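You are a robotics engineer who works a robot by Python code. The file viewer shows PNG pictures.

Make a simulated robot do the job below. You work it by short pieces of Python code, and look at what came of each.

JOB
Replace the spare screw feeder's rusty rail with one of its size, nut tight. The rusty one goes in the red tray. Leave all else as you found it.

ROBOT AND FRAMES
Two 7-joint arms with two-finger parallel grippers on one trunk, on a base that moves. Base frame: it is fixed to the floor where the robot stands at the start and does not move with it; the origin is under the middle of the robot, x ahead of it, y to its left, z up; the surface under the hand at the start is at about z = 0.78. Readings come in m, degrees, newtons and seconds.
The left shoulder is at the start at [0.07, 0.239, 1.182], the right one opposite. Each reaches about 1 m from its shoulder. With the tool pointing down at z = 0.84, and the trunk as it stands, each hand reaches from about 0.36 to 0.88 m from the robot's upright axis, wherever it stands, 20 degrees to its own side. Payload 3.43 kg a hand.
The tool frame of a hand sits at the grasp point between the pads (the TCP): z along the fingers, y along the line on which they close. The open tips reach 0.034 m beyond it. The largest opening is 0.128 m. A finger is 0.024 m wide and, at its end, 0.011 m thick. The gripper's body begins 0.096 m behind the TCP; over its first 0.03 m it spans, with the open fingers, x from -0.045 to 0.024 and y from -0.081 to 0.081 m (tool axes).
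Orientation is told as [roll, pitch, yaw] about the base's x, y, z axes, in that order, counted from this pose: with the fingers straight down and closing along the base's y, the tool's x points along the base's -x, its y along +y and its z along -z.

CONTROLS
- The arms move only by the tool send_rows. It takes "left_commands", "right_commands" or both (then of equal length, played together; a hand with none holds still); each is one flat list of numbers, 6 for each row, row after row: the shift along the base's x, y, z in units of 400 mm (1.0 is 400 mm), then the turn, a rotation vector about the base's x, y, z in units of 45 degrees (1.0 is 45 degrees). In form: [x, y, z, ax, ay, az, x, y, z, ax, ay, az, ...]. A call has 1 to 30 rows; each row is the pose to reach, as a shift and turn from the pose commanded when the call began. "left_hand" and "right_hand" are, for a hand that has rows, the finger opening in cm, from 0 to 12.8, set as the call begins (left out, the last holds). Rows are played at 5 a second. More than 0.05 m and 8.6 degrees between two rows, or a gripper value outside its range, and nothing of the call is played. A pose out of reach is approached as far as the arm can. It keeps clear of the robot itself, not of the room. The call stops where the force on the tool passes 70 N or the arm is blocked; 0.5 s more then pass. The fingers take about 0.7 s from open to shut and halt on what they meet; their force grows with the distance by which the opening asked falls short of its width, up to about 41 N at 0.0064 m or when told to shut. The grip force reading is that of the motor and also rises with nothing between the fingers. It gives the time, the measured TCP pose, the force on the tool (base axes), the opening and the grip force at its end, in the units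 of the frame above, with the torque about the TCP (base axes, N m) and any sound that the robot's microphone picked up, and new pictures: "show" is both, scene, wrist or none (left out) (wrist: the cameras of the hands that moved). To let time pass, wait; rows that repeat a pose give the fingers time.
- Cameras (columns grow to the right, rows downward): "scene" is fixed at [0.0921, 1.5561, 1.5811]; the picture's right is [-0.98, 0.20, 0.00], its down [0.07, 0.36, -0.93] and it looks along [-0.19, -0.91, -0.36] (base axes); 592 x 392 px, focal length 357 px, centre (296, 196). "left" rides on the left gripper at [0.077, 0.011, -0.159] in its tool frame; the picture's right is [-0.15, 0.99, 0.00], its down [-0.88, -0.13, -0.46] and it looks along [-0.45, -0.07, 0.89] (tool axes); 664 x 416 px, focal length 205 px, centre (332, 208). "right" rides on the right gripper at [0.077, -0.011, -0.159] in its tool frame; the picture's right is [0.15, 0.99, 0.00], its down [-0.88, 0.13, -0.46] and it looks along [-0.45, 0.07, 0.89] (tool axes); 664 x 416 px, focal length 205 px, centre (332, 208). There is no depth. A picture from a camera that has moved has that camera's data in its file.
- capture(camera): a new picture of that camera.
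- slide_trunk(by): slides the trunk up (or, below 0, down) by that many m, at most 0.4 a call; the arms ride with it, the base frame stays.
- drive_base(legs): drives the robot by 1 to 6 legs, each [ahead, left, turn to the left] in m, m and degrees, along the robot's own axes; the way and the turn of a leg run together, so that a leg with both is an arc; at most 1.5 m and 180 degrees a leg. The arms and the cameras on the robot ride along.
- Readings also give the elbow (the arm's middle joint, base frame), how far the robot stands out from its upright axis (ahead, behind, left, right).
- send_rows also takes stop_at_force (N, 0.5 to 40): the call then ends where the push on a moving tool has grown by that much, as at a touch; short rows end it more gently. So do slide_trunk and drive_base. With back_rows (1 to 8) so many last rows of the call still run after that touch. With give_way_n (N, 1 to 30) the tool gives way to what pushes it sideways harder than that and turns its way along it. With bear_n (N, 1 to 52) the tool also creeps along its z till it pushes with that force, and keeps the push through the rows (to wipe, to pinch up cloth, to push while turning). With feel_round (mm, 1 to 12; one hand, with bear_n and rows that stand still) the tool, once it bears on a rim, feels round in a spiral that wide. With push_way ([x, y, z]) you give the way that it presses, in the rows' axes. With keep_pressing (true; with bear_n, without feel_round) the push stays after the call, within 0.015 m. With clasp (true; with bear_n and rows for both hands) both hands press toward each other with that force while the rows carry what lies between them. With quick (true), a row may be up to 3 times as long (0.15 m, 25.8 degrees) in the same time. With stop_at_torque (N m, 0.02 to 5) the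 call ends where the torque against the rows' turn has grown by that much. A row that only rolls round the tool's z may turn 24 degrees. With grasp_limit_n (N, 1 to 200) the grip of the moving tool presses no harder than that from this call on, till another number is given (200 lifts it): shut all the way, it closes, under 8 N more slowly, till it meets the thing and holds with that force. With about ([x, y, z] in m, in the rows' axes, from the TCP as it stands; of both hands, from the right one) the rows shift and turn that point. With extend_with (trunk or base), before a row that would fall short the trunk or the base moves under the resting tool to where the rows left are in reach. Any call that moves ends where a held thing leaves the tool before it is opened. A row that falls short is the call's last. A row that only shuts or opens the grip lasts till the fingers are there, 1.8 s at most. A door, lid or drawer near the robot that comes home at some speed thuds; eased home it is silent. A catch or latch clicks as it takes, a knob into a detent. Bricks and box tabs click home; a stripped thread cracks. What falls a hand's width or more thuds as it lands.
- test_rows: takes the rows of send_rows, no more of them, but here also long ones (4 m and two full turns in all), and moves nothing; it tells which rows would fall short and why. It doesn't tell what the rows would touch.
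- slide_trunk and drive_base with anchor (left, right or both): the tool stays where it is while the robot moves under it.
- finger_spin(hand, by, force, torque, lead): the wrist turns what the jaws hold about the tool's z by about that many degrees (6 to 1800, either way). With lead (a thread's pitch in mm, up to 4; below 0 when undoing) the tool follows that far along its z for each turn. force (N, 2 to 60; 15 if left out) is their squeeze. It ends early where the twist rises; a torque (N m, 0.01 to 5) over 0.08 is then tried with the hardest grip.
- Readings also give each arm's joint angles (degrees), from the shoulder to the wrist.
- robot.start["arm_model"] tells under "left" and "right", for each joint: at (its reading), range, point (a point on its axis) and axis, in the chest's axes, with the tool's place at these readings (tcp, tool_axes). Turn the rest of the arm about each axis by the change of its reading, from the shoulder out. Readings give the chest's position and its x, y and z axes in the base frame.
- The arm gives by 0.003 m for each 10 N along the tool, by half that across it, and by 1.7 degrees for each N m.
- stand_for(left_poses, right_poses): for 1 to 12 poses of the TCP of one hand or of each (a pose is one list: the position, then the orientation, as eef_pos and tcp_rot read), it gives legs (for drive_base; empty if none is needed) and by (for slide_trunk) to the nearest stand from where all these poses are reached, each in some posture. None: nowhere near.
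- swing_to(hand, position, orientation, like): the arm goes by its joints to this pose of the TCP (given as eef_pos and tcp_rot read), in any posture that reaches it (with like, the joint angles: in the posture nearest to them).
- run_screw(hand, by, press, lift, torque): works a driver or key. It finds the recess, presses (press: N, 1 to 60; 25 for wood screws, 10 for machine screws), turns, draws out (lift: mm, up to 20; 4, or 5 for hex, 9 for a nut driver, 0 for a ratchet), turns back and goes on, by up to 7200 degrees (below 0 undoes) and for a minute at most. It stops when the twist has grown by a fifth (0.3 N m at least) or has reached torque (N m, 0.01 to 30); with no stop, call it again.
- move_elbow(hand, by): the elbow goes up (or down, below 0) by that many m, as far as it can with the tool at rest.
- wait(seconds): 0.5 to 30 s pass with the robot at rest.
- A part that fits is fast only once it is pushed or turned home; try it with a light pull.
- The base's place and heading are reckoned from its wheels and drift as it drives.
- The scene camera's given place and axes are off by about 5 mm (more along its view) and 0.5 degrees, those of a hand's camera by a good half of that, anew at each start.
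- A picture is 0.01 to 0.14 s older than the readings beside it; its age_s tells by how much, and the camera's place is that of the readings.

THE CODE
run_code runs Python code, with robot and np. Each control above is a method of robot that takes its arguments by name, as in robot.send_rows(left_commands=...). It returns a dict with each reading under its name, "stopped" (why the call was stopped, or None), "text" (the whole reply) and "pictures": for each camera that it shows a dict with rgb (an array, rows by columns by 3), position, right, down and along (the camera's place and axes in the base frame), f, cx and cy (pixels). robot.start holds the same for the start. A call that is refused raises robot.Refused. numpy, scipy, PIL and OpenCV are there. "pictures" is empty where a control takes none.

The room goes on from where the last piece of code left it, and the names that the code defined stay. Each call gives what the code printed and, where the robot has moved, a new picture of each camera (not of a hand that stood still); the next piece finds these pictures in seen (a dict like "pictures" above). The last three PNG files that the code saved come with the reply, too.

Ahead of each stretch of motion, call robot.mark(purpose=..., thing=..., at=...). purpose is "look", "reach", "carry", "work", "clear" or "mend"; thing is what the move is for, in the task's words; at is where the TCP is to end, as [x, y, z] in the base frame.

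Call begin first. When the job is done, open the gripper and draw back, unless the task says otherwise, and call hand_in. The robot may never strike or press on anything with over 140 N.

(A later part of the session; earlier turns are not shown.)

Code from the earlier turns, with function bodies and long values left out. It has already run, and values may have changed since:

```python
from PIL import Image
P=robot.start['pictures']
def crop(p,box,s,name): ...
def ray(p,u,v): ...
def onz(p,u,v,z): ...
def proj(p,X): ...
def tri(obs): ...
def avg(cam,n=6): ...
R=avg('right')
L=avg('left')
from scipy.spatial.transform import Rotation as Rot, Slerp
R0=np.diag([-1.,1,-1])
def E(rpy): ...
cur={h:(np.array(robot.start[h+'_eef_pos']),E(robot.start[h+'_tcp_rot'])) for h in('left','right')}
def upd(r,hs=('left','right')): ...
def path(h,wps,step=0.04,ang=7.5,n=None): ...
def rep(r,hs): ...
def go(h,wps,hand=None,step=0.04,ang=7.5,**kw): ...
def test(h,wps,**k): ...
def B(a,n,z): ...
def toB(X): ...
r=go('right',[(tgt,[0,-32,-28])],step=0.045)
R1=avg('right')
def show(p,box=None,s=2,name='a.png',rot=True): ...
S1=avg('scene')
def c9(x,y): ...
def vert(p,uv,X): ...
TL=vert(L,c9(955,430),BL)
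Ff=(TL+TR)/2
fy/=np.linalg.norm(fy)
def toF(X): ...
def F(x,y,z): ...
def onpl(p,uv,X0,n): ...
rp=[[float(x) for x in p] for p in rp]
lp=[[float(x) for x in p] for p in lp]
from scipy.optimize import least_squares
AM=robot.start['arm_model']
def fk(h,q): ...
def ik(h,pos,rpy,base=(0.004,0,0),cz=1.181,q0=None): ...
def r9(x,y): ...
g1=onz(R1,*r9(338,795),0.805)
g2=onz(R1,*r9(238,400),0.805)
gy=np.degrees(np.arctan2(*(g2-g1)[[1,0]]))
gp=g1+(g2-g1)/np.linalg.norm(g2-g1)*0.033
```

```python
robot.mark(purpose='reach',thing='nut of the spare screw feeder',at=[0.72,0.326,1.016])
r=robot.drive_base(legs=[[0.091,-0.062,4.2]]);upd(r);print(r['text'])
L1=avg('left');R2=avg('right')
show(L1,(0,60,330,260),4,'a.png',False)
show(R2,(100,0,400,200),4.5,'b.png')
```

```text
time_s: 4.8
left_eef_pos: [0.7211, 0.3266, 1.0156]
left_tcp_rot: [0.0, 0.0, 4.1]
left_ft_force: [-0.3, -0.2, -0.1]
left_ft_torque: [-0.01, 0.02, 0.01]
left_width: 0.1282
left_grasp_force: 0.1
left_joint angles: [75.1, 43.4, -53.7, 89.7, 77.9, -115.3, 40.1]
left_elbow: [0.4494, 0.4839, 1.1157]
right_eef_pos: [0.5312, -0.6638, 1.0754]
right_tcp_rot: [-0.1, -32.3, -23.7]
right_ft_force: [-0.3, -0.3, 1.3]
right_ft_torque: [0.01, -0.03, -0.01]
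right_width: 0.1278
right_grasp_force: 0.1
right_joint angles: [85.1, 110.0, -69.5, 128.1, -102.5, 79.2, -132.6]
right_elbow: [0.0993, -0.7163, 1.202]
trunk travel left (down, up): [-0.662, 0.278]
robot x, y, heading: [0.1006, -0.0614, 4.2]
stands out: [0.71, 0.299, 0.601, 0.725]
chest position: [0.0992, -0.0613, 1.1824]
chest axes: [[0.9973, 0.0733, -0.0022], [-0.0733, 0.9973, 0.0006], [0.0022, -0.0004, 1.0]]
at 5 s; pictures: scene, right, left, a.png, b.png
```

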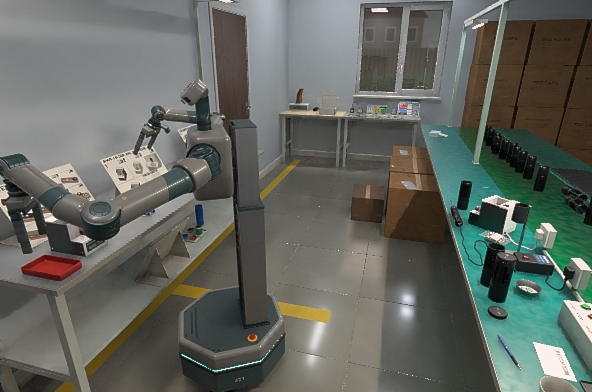

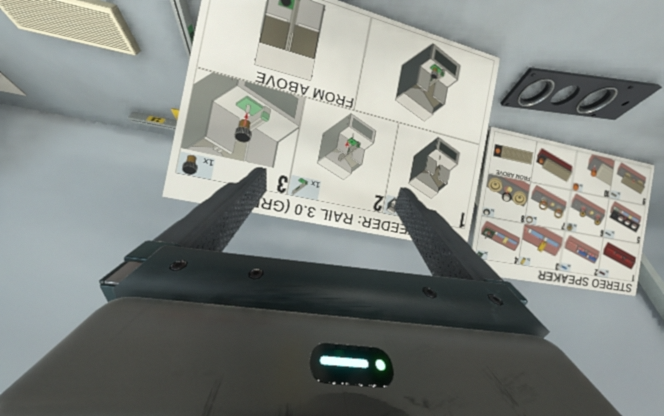

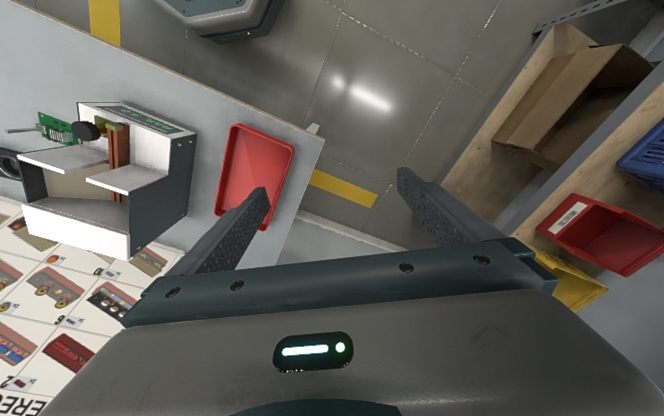

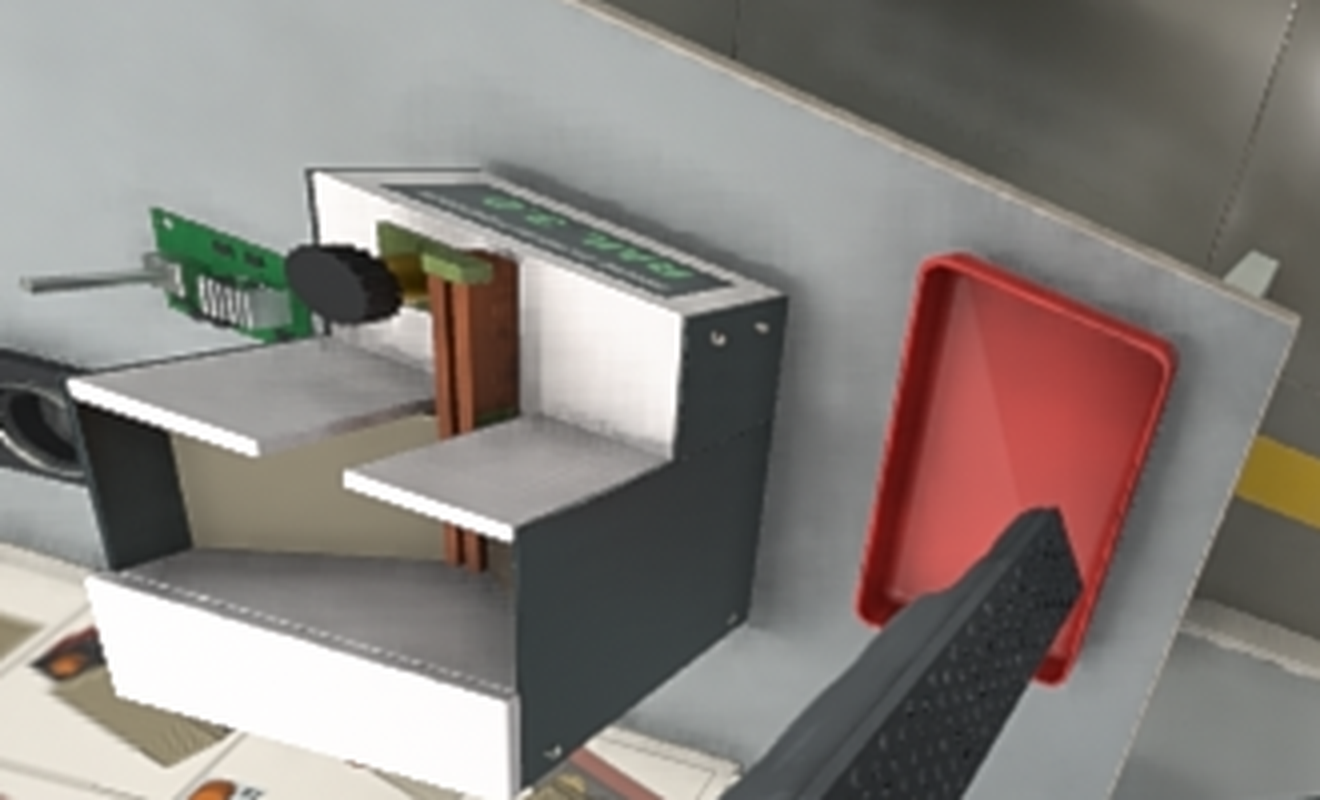

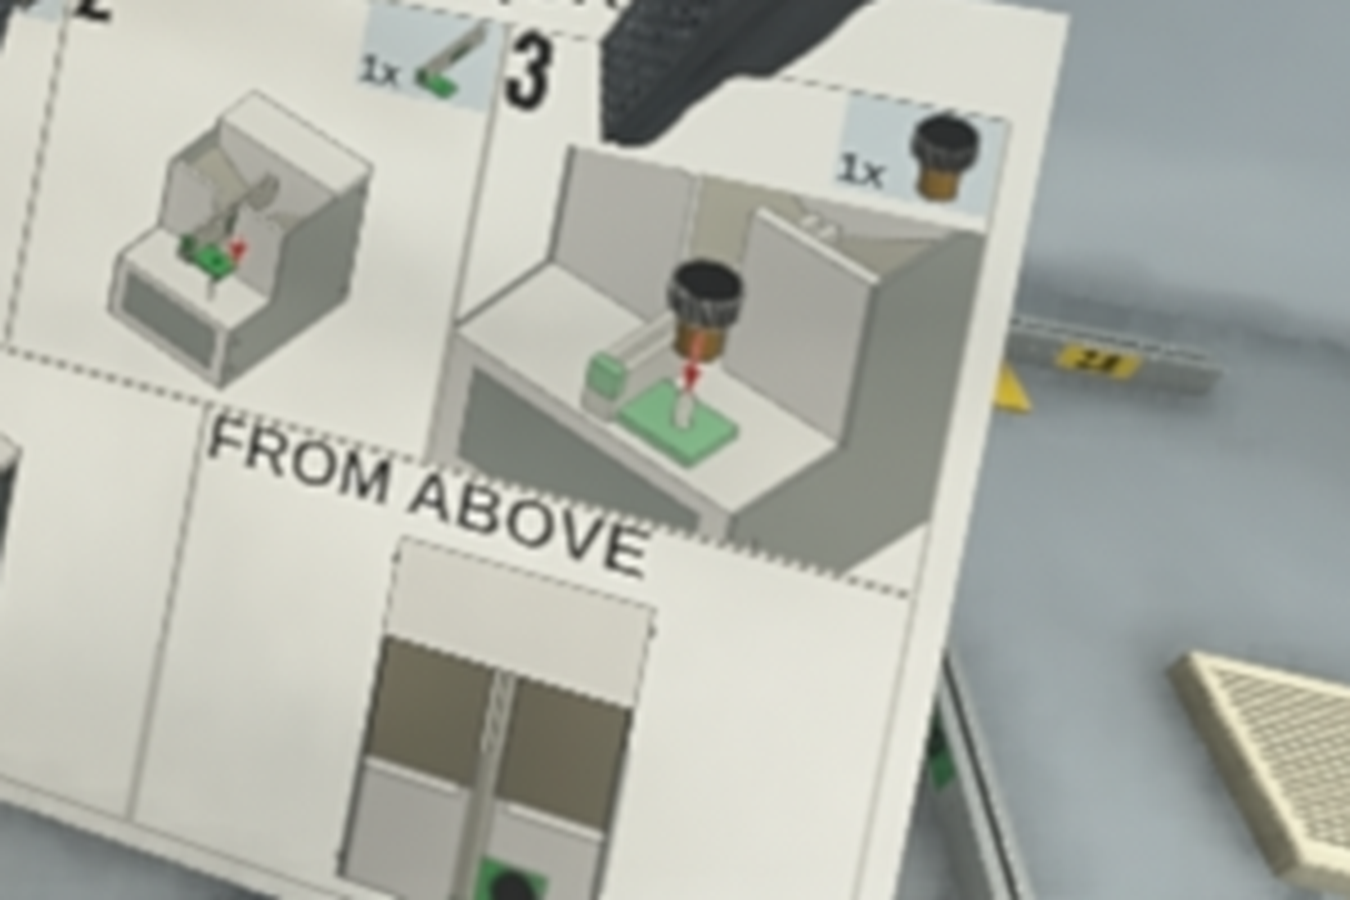

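```python
print(tri([(L,*c9(275,462)),(L1,328/4,60+287/4)]))
for n,uv in {'railend':(455/4,60+567/4)}.items(): print(n,toF(onpl(L1,uv,Ff,fy)))
print('rear top',toF(onpl(L1,(515/4,60+697/4),TL,fy)))
robot.mark(purpose='reach',thing='nut of the spare screw feeder',at=[0.654,0.004,0.913])
r=go('left',[([0.654,0.004,0.965],[0,0,-28.3])],hand=4.0,step=0.04)
L2=avg('left')
show(L2,(212,60,452,260),5.5,'a.png')
```

```text
(array([ 0.6541, -0.0099,  0.8779]), [array([ 0.7, -0.1]), array([-0.9, -0.1])])
railend [ 0.131  -0.      0.8719]
rear top [0.1361 0.0617 0.9213]
time_s: 7.9
left_eef_pos: [0.6519, 0.0065, 0.9617]
left_tcp_rot: [0.2, 0.1, -28.0]
left_ft_force: [-0.6, -0.2, -0.1]
left_ft_torque: [0.02, 0.01, -0.01]
left_width: 0.04
left_grasp_force: 0.1
left_joint angles: [83.6, 19.7, -78.9, 103.4, 86.0, -100.2, 50.5]
left_elbow: [0.5543, 0.3266, 1.1435]
right_eef_pos: [0.5317, -0.6637, 1.0745]
right_tcp_rot: [-0.1, -32.3, -23.7]
right_ft_force: [0.1, 0.6, -0.1]
right_ft_torque: [0.03, 0.02, -0.01]
right_width: 0.1278
right_grasp_force: 0.1
right_joint angles: [85.1, 109.9, -69.4, 128.2, -102.5, 79.3, -132.5]
right_elbow: [0.0993, -0.7163, 1.202]
left joints allow a turn about the tool's z of: [220.0, -120.0]
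trunk travel left (down, up): [-0.662, 0.278]
robot x, y, heading: [0.1005, -0.0614, 4.2]
stands out: [0.614, 0.299, 0.419, 0.727]
chest position: [0.1013, -0.0619, 1.1818]
chest axes: [[0.9973, 0.0733, -0.0027], [-0.0733, 0.9973, 0.0018], [0.0029, -0.0016, 1.0]]
at 8 s; pictures: scene, left, a.png
```

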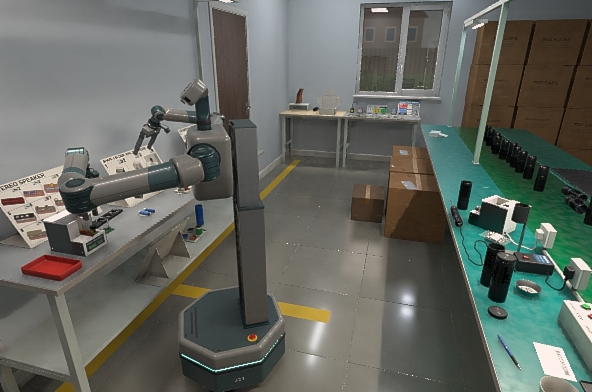

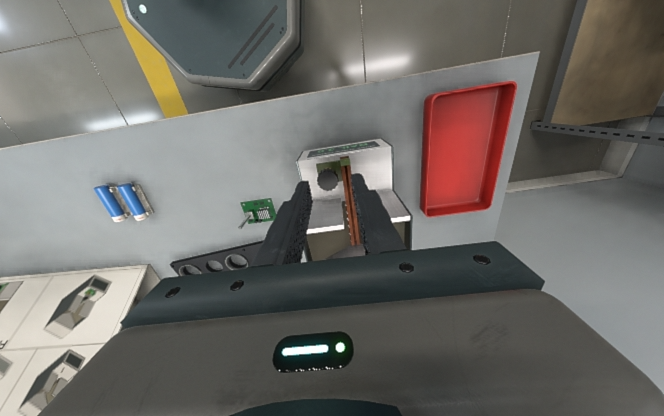

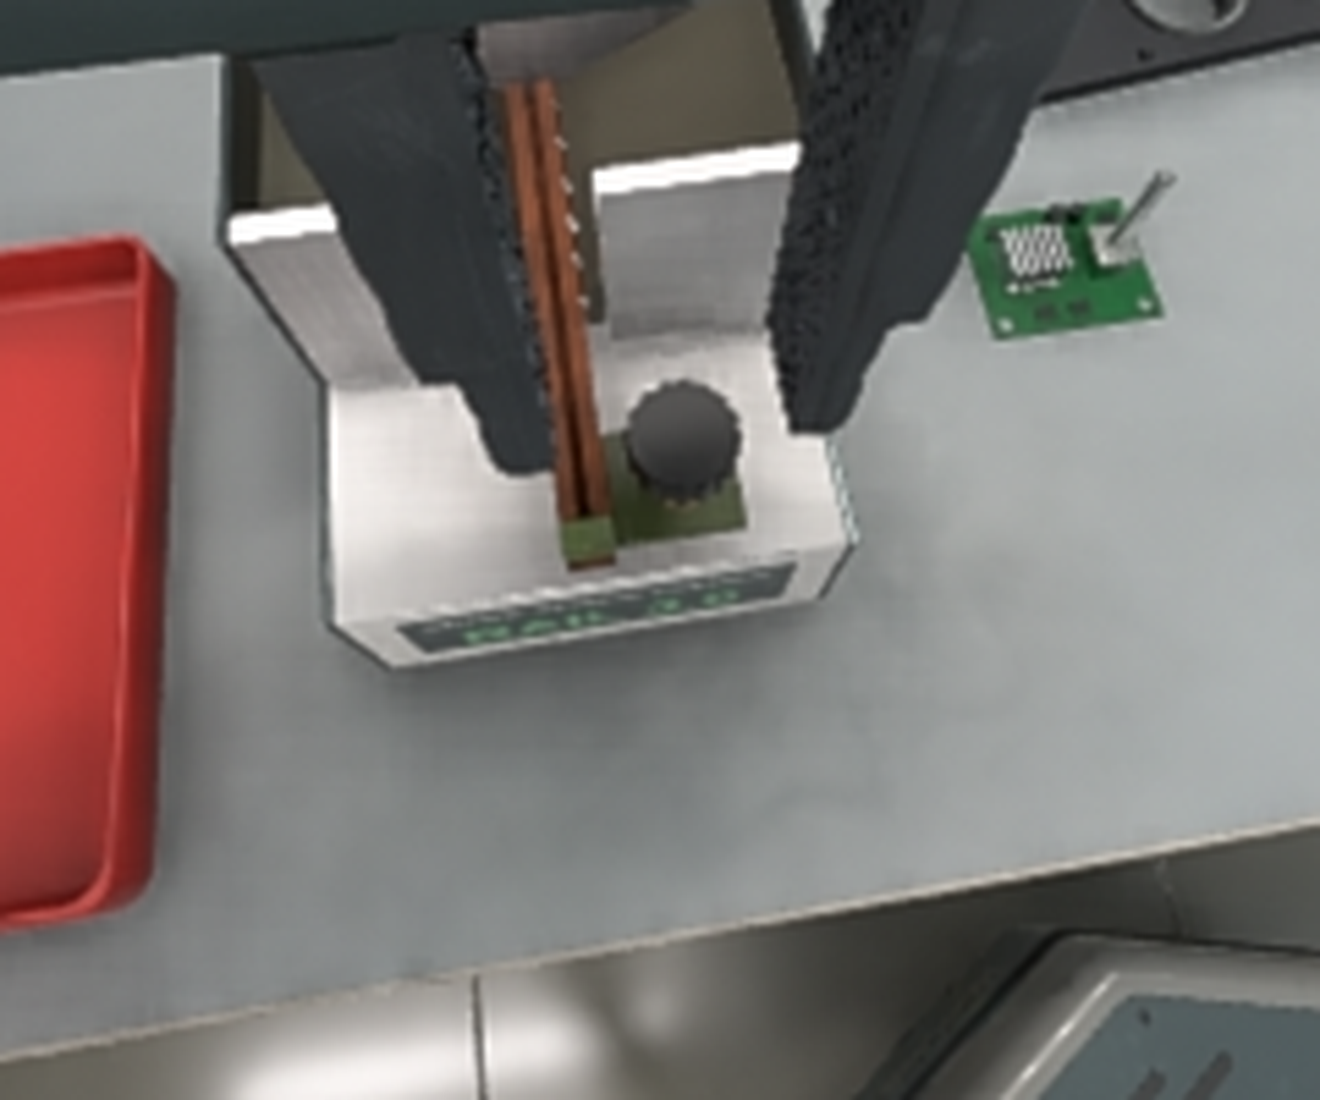

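```python
from PIL import ImageDraw
def zoom(p,box,s,name,pts=None,lines=None,gamma=1.0):
    a=(255*(p['rgb']/255.)**gamma).astype(np.uint8)
    im=Image.fromarray(a).crop(box);im=im.resize((im.width*s,im.height*s),Image.BICUBIC);d=ImageDraw.Draw(im)
    f=lambda X:(proj(p,X)-np.array(box[:2]))*s
    if pts is not None:
        for q in f(np.array(pts)): d.ellipse([q[0]-2,q[1]-2,q[0]+2,q[1]+2],fill=(255,0,255))
    for l in lines or []: d.line([tuple(x) for x in f(np.array(l))],fill=(0,255,255),width=1)
    im.save(name)
zoom(L2,(290,130,420,240),10,'a.png',gamma=0.7)
zoom(L1,(65,95,205,190),10,'b.png',gamma=0.7)
print(L2['position'],L1['position'])
```

```text
[0.5911 0.0524 1.1202] [0.6448 0.3322 1.174 ]
at 8 s; pictures: a.png, b.png
```

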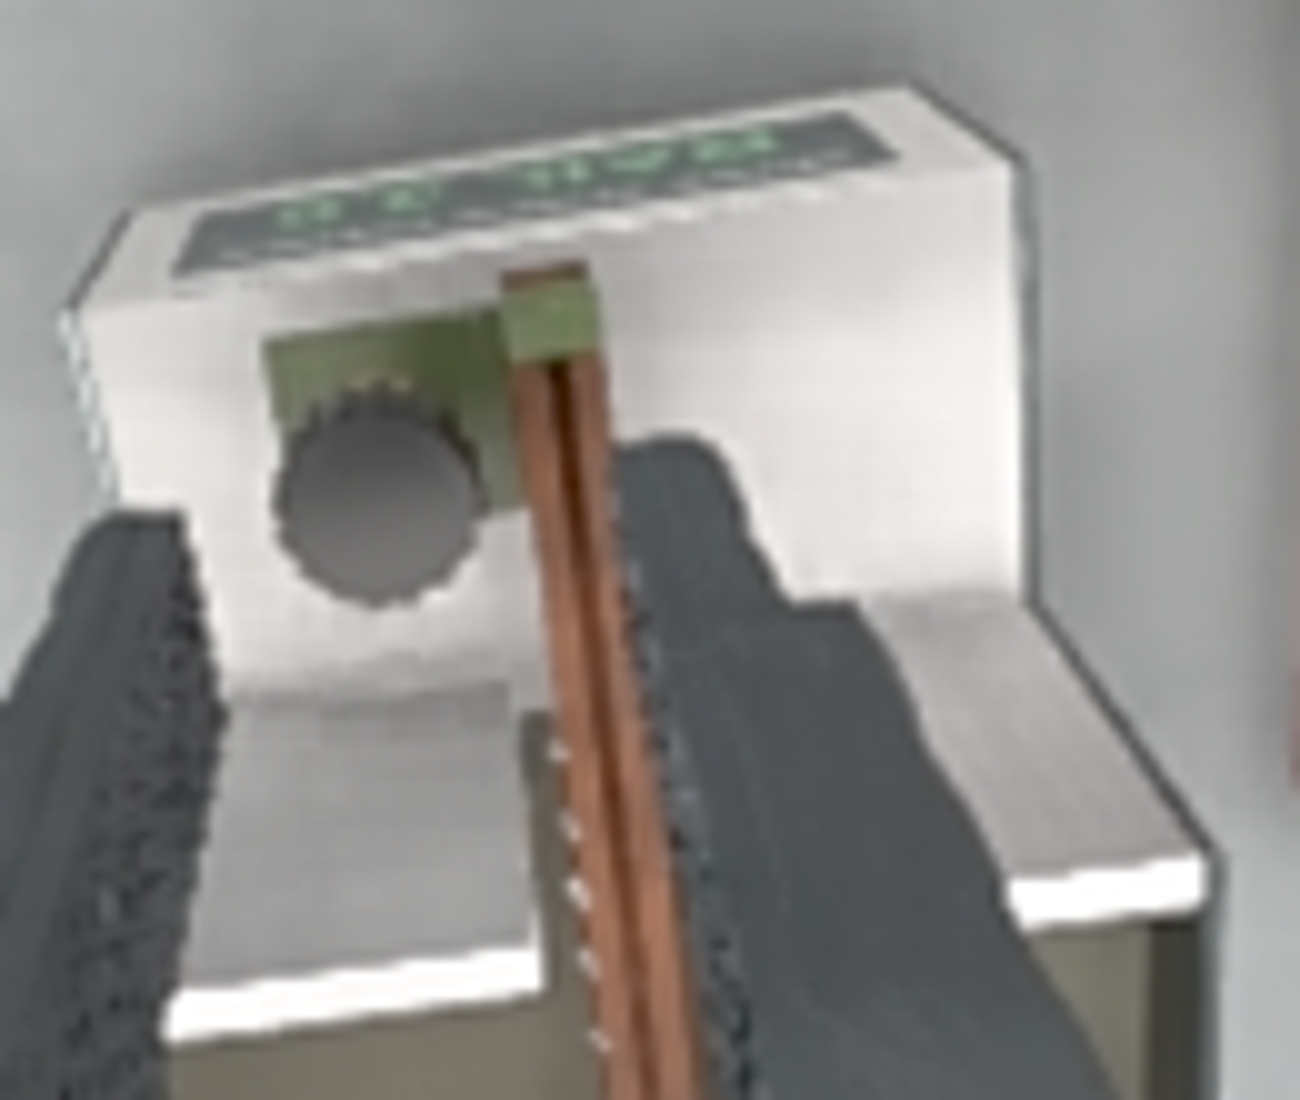

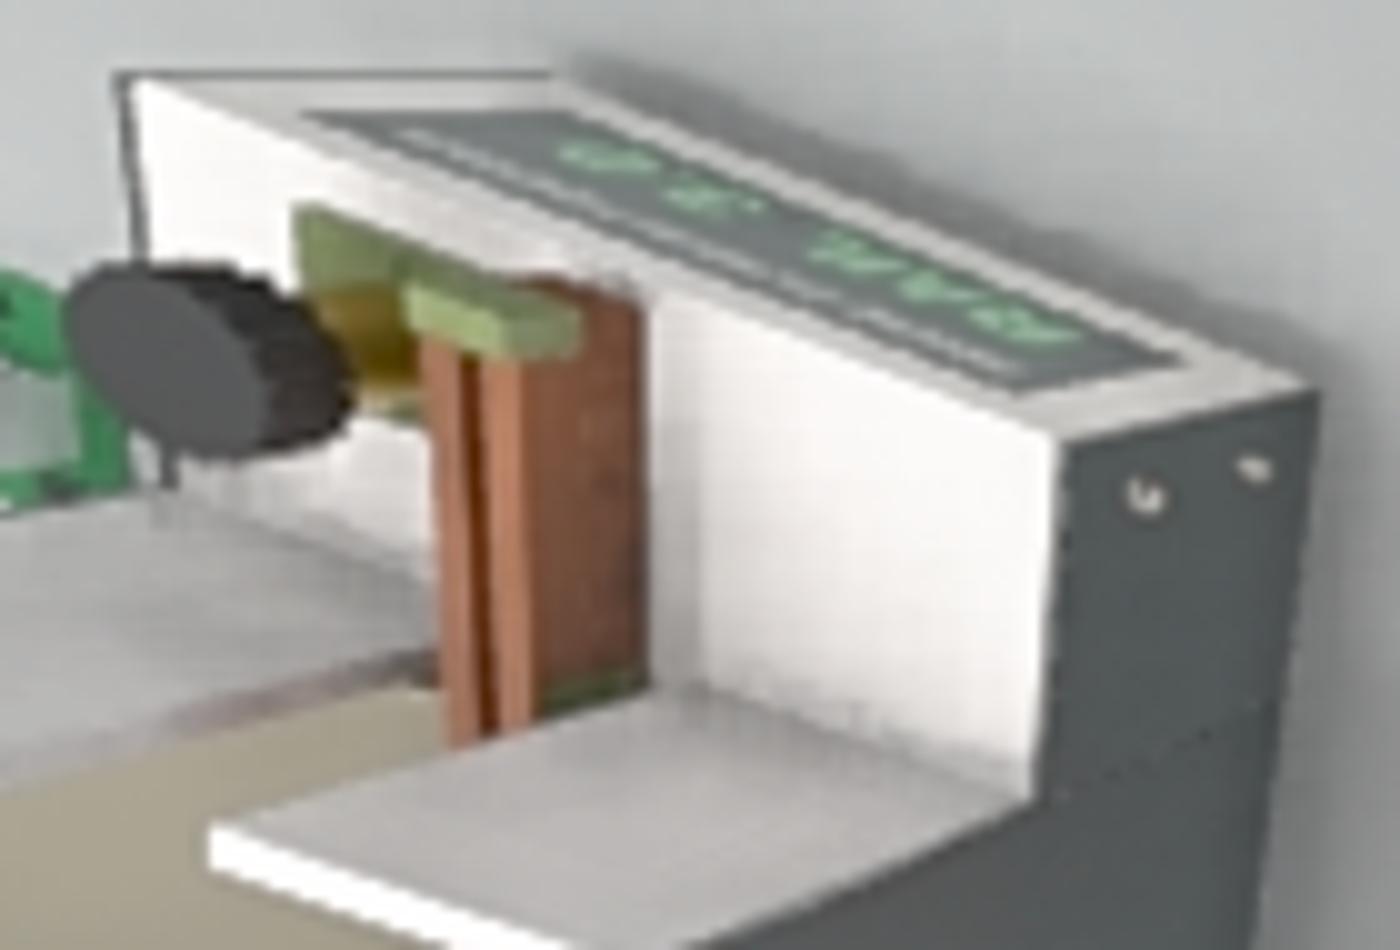

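```python
c2=lambda x,y:(290+x/10,130+y/10);c1=lambda x,y:(65+x/10,95+y/10)
pts={'nut':((377,507),(168,358),(275,462)),'tabFR':((263,347),(292,205),(355,310)),'stop':((553,325),(467,321),(488,405)),
'dFL':((1008,165),(1060,440),(947,428)),'dFR':((78,318),(133,80),(232,222)),'bFL':((915,82),(1322,390),(1143,318)),'bFR':((127,210),(556,72),(535,122)),
'l1':((170,277),(298,113),(350,228)),'l2':((200,213),(575,111),(540,165)),'l3':((847,110),(1186,360),(1040,322)),'l4':((902,158),(1025,396),(915,390))}
T={}
for k,(a,b,c) in pts.items():
    X,e=tri([(L2,*c2(*a)),(L1,*c1(*b))]);X2,e2=tri([(L2,*c2(*a)),(L,*c9(*c))]);T[k]=X;print(k,X,e,X2,e2)
def tool2base(h,X):
    p,rr=cur[h];return p+(rr.as_matrix()@R0@np.array(X,float).T).T
w=0.02
ls=[tool2base('left',[[0.012,s*w,-0.05],[0.012,s*w,0.034],[-0.012,s*w,0.034],[-0.012,s*w,-0.05]]) for s in(1,-1)]+[tool2base('left',[[0.012,s*w,0.034],[0.012,s*(w+0.011),0.034],[0.012,s*(w+0.011),-0.02]]) for s in(1,-1)]
zoom(L2,(240,160,420,270),8,'a.png',lines=ls,gamma=0.6)
```

```text
nut [0.6538 0.0004 0.8859] [array([-0.3, -0.8]), array([-0. ,  0.7])] [0.6529 0.0006 0.8878] [array([-0.6, -1. ]), array([0.3, 0.8])]
tabFR [ 0.6361 -0.0055  0.8541] [array([-0.2, -0.5]), array([0. , 0.5])] [ 0.6356 -0.0054  0.8556] [array([-0.5, -0.6]), array([0.3, 0.6])]
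stop [0.6522 0.0284 0.8718] [array([-0.2, -0.4]), array([0. , 0.4])] [0.6512 0.0286 0.8749] [array([-0.4, -0.5]), array([0.2, 0.5])]
dFL [0.6757 0.0852 0.8485] [array([-0.2, -0.5]), array([-0. ,  0.4])] [0.6748 0.0849 0.8499] [array([-0.4, -0.7]), array([0.2, 0.6])]
dFR [ 0.6191 -0.024   0.8486] [array([-0.3, -0.7]), array([0.1, 0.7])] [ 0.6186 -0.0241  0.8494] [array([-0.7, -0.9]), array([0.5, 0.8])]
bFL [0.6764 0.0873 0.7843] [array([-0. , -0.1]), array([-0. ,  0.1])] [0.6755 0.0871 0.7857] [array([-0.3, -0.4]), array([0.1, 0.4])]
bFR [ 0.6177 -0.0251  0.7815] [array([-0.2, -0.5]), array([0.1, 0.5])] [ 0.6169 -0.0254  0.7812] [array([-0.7, -0.9]), array([0.5, 0.8])]
l1 [ 0.6238 -0.0131  0.839 ] [array([-0.2, -0.4]), array([0.1, 0.3])] [ 0.6232 -0.0127  0.8411] [array([-0.4, -0.5]), array([0.3, 0.4])]
l2 [ 0.6241 -0.0134  0.7943] [array([-0.2, -0.4]), array([0. , 0.3])] [ 0.623  -0.0126  0.7986] [array([-0.5, -0.6]), array([0.3, 0.6])]
l3 [0.6692 0.0756 0.8   ] [array([-0.2, -0.5]), array([0. , 0.5])] [0.6692 0.0753 0.8007] [array([-0.2, -0.4]), array([0.1, 0.3])]
l4 [0.6697 0.0754 0.8389] [array([-0.1, -0.3]), array([-0. ,  0.3])] [0.6688 0.0751 0.8409] [array([-0.3, -0.5]), array([0.1, 0.4])]
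at 8 s; pictures: a.png
```

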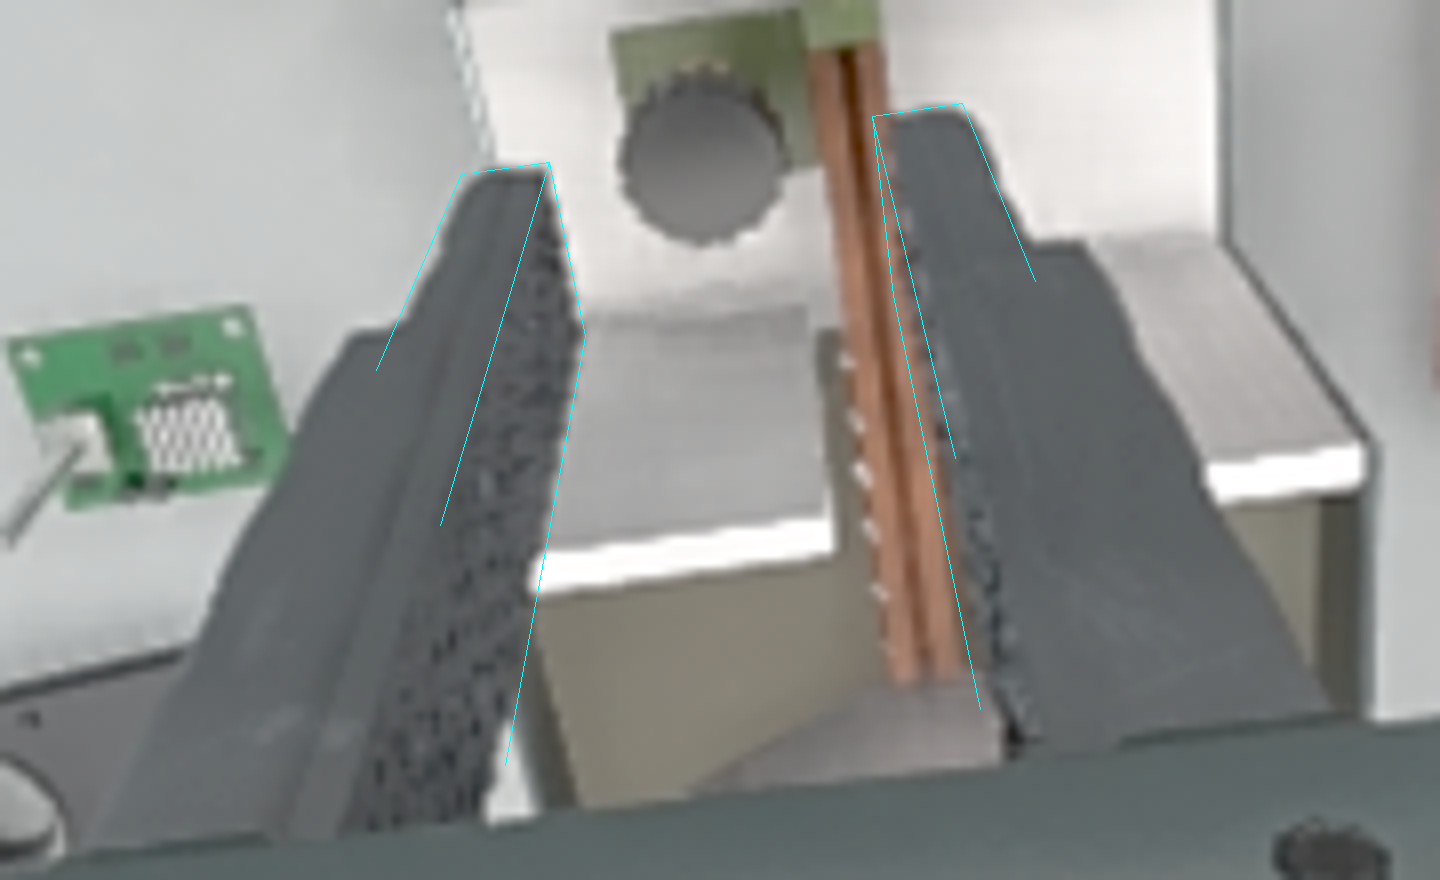

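```python
nut=onz(L2,327.7-0.5,180.7-0.4,0.8865);print(nut)
r=go('left',[([nut[0],nut[1],0.94],[0,0,-28]),([nut[0],nut[1],0.9108],None,0.015)],step=0.025)
L3=avg('left')
def circ(c,rad,n=40): t=np.linspace(0,2*np.pi,n);return np.array(c)+rad*np.c_[np.cos(t),np.sin(t),0*t]
def fing(h,w): return [tool2base(h,[[0.012,s*w,-0.05],[0.012,s*w,0.034],[-0.012,s*w,0.034],[-0.012,s*w,-0.05]]) for s in(1,-1)]
p=cur['left'][0]
zoom(L3,(270,130,410,250),10,'a.png',lines=fing('left',0.02)+[circ([p[0],p[1],0.8865],0.012)],gamma=0.6)
```

```text
[0.6538 0.0001 0.8865]
time_s: 9.0
left_eef_pos: [0.6565, -0.0002, 0.9131]
left_tcp_rot: [-0.3, 0.0, -28.0]
left_ft_force: [0.0, -0.3, 0.2]
left_ft_torque: [-0.04, 0.01, -0.02]
left_width: 0.04
left_grasp_force: 0.0
left_joint angles: [79.6, 19.0, -81.0, 102.0, 81.6, -97.1, 49.4]
left_elbow: [0.5513, 0.3202, 1.1122]
right_eef_pos: [0.5319, -0.6638, 1.0745]
right_tcp_rot: [-0.1, -32.3, -23.7]
right_ft_force: [0.9, -0.2, -0.4]
right_ft_torque: [-0.01, 0.02, -0.02]
right_width: 0.1278
right_grasp_force: 0.2
right_joint angles: [85.1, 109.9, -69.4, 128.2, -102.5, 79.3, -132.5]
right_elbow: [0.0993, -0.7163, 1.202]
left joints allow a turn about the tool's z of: [220.0, -120.0]
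trunk travel left (down, up): [-0.662, 0.278]
robot x, y, heading: [0.1005, -0.0614, 4.2]
stands out: [0.618, 0.299, 0.412, 0.727]
chest position: [0.1014, -0.062, 1.1818]
chest axes: [[0.9973, 0.0733, -0.0028], [-0.0733, 0.9973, 0.0019], [0.003, -0.0017, 1.0]]
at 9 s; pictures: scene, left, a.png
```

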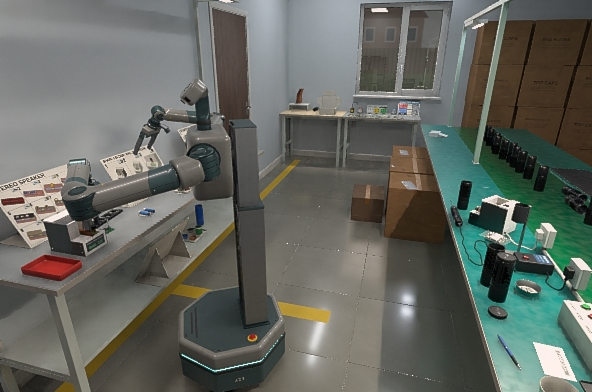

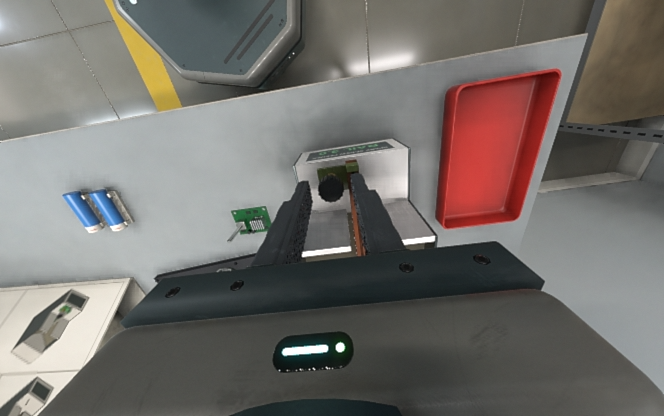

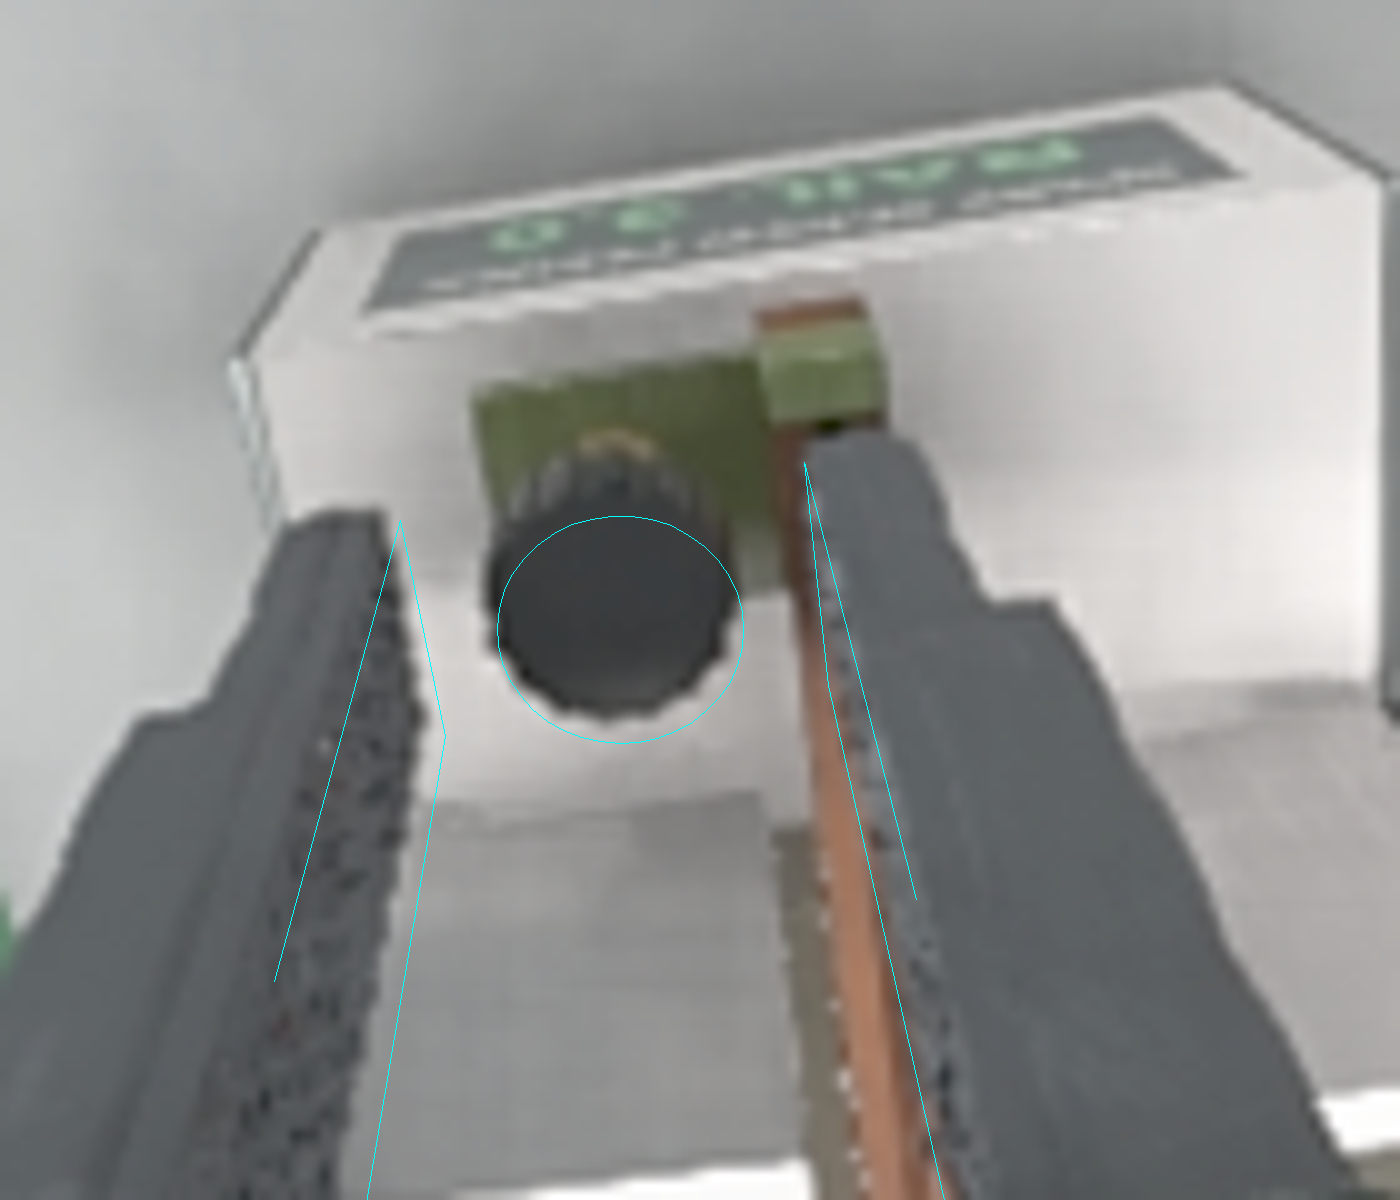

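```python
r=robot.capture(camera='left');print(r['text']);print(r.keys())
def camM(p): return np.c_[p['right'],p['down'],p['along']]
MT={}
for h in('left','right'):
    Rt=E(robot.start[h+'_tcp_rot']).as_matrix()@R0
    MT[h]=(Rt.T@(P[h]['position']-robot.start[h+'_eef_pos']),Rt.T@camM(P[h]));print(MT[h])
def tcp_from(p,h):
    Rt=camM(p)@MT[h][1].T;return p['position']-Rt@MT[h][0],Rot.from_matrix(Rt@R0)
for p in(L1,L2,L3,r['pictures']['left']):
    a,b=tcp_from(p,'left');print(a,b.as_euler('xyz',degrees=True))
```

```text
taken
dict_keys(['stopped', 'text', 'taken', 'pictures'])
(array([ 0.0753,  0.0122, -0.1594]), array([[-0.1454, -0.8804, -0.4514],
       [ 0.9894, -0.1295, -0.0657],
       [-0.0006, -0.4561,  0.8899]]))
(array([ 0.0764, -0.0108, -0.159 ]), array([[ 0.1449, -0.8797, -0.4529],
       [ 0.9894,  0.1288,  0.0663],
       [ 0.    , -0.4577,  0.8891]]))
[0.7206 0.3257 1.0145] [0.0805 0.0589 4.1139]
[0.6517 0.007  0.9605] [  0.2196   0.1793 -28.0897]
[0.6541 0.0001 0.9116] [ -0.2145   0.0907 -28.0594]
[0.6541 0.0001 0.9116] [ -0.2145   0.0907 -28.0594]
at 9 s; pictures: none, as the robot has not moved
```

```python
robot.mark(purpose='work',thing='nut of the spare screw feeder',at=[0.654,0.0,0.92])
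r=robot.finger_spin(hand='left',by=-720,force=15,torque=0.6,lead=-0.8);upd(r);print(r['text'])
L4=avg('left')
zoom(L4,(270,130,410,250),10,'a.png',gamma=0.6)
a,b=tcp_from(L4,'left');print(a,b.as_euler('xyz',degrees=True))
```

```text
time_s: 46.0
left_eef_pos: [0.6576, -0.0001, 0.9161]
left_tcp_rot: [-0.2, -0.3, -28.1]
left_ft_force: [0.0, 0.1, -0.3]
left_mean force: [0.12, 0.38, -0.48]
left_ft_torque: [0.02, -0.01, 0.01]
left_width: 0.0391
left_grasp_force: 0.0
left_joint angles: [73.6, 17.9, -72.7, 102.2, 76.7, -104.1, 47.8]
left_elbow: [0.5432, 0.3163, 1.0748]
right_eef_pos: [0.5318, -0.6637, 1.0745]
right_tcp_rot: [-0.1, -32.3, -23.7]
right_ft_force: [0.4, 0.2, -0.3]
right_mean force: [0.02, -0.07, 0.03]
right_ft_torque: [-0.01, 0.02, -0.04]
right_width: 0.1278
right_grasp_force: 0.0
right_joint angles: [85.1, 110.0, -69.7, 128.3, -102.7, 79.1, -132.4]
right_elbow: [0.0997, -0.7156, 1.2053]
trunk travel left (down, up): [-0.663, 0.277]
robot x, y, heading: [0.1005, -0.0614, 4.2]
stands out: [0.618, 0.299, 0.409, 0.727]
chest position: [0.0994, -0.063, 1.1838]
chest axes: [[0.9973, 0.0733, -0.0027], [-0.0733, 0.9973, 0.0019], [0.0029, -0.0016, 1.0]]
fingers rolled: -720.0
strokes: 6
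[0.6554 0.0008 0.9148] [ -0.4298  -0.2157 -28.2266]
at 46 s; pictures: scene, a.png
```

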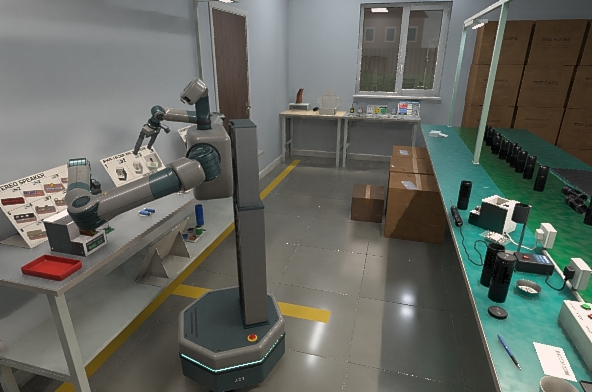

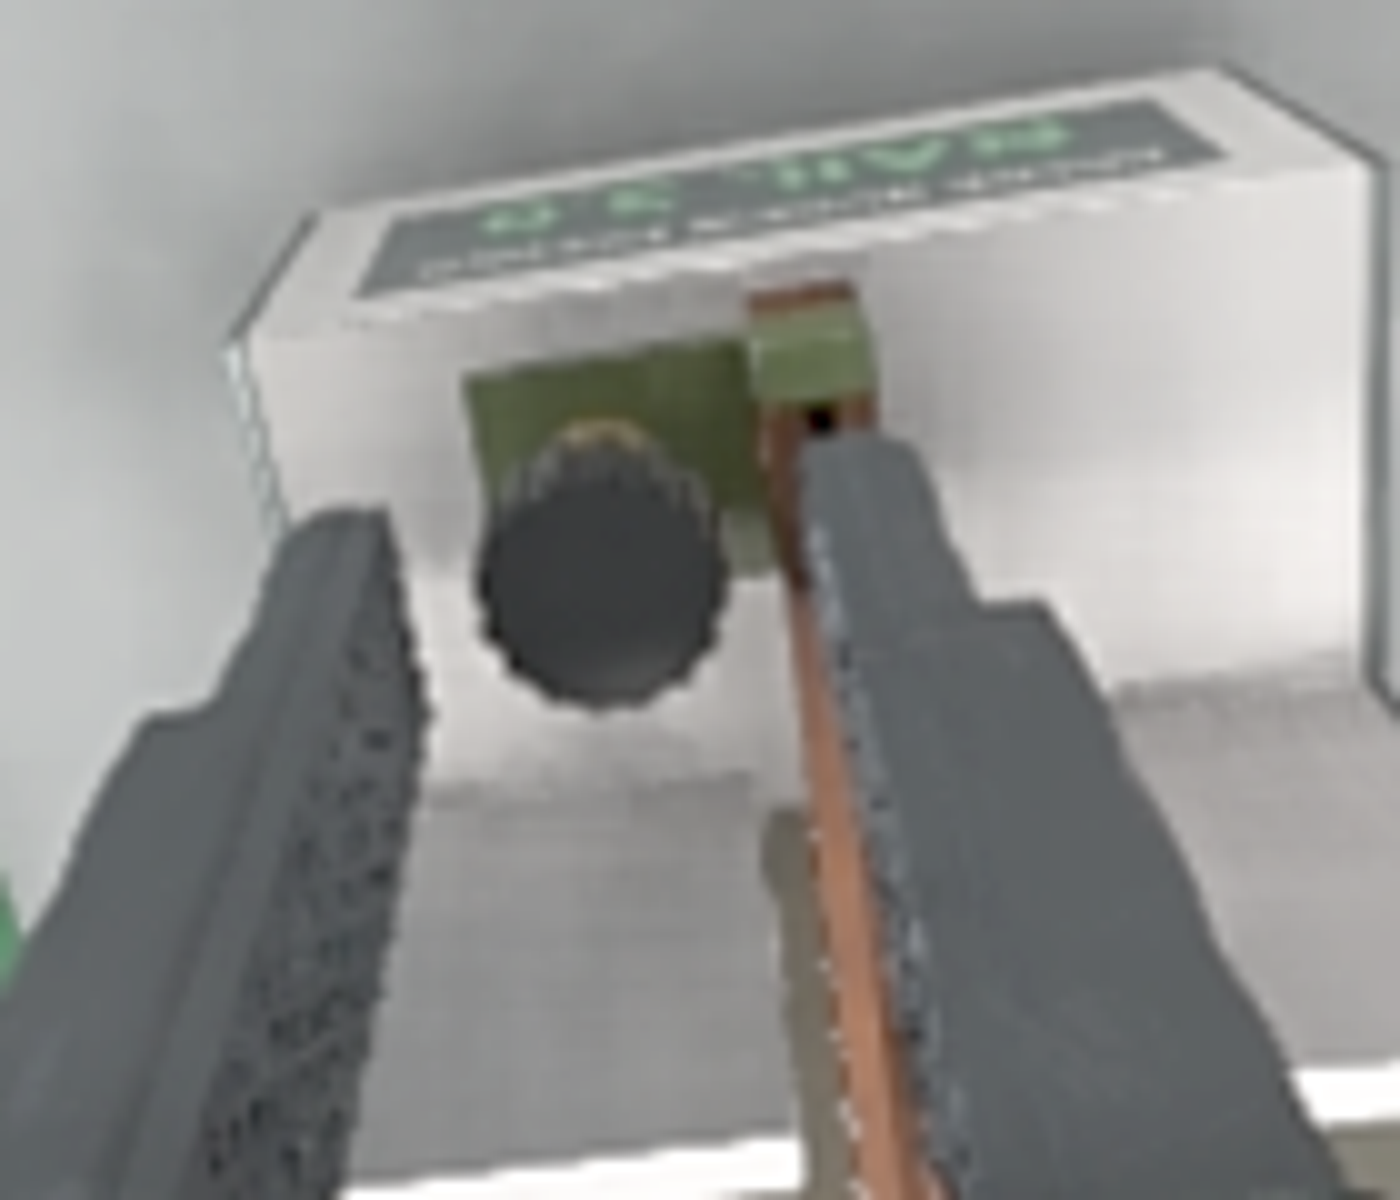

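```python
r=robot.finger_spin(hand='left',by=-1800,force=15,torque=0.6,lead=-0.8);upd(r);print(r['text'])
L5=avg('left')
zoom(L5,(270,130,410,250),10,'a.png',gamma=0.6)
a,b=tcp_from(L5,'left');print(a,b.as_euler('xyz',degrees=True))
```

```text
time_s: 85.5
left_eef_pos: [0.6558, -0.0015, 0.9238]
left_tcp_rot: [0.0, -0.7, 71.7]
left_ft_force: [0.1, -0.2, -0.2]
left_ft_torque: [0.01, 0.01, -0.03]
left_width: 0.0251
left_grasp_force: 12.5
left_joint angles: [69.6, 15.6, -66.2, 102.3, 73.0, -111.4, 146.9]
left_elbow: [0.5405, 0.299, 1.0484]
right_eef_pos: [0.5318, -0.6638, 1.0745]
right_tcp_rot: [-0.1, -32.3, -23.7]
right_ft_force: [0.2, 0.0, 0.9]
right_ft_torque: [0.0, 0.06, -0.01]
right_width: 0.1278
right_grasp_force: 0.0
right_joint angles: [85.1, 109.9, -69.6, 128.3, -102.6, 79.2, -132.4]
right_elbow: [0.1002, -0.7147, 1.2062]
trunk travel left (down, up): [-0.663, 0.277]
robot x, y, heading: [0.1005, -0.0614, 4.2]
stands out: [0.631, 0.299, 0.396, 0.727]
chest position: [0.0999, -0.0617, 1.182]
chest axes: [[0.9973, 0.0733, -0.0028], [-0.0733, 0.9973, 0.0019], [0.0029, -0.0017, 1.0]]
fingers rolled: -820.0
strokes: 6
stopped: it has come off its thread and is still held
[ 0.6571 -0.0021  0.9229] [-0.0054 -0.5726 71.6468]
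at 85 s; pictures: scene, left, a.png
```

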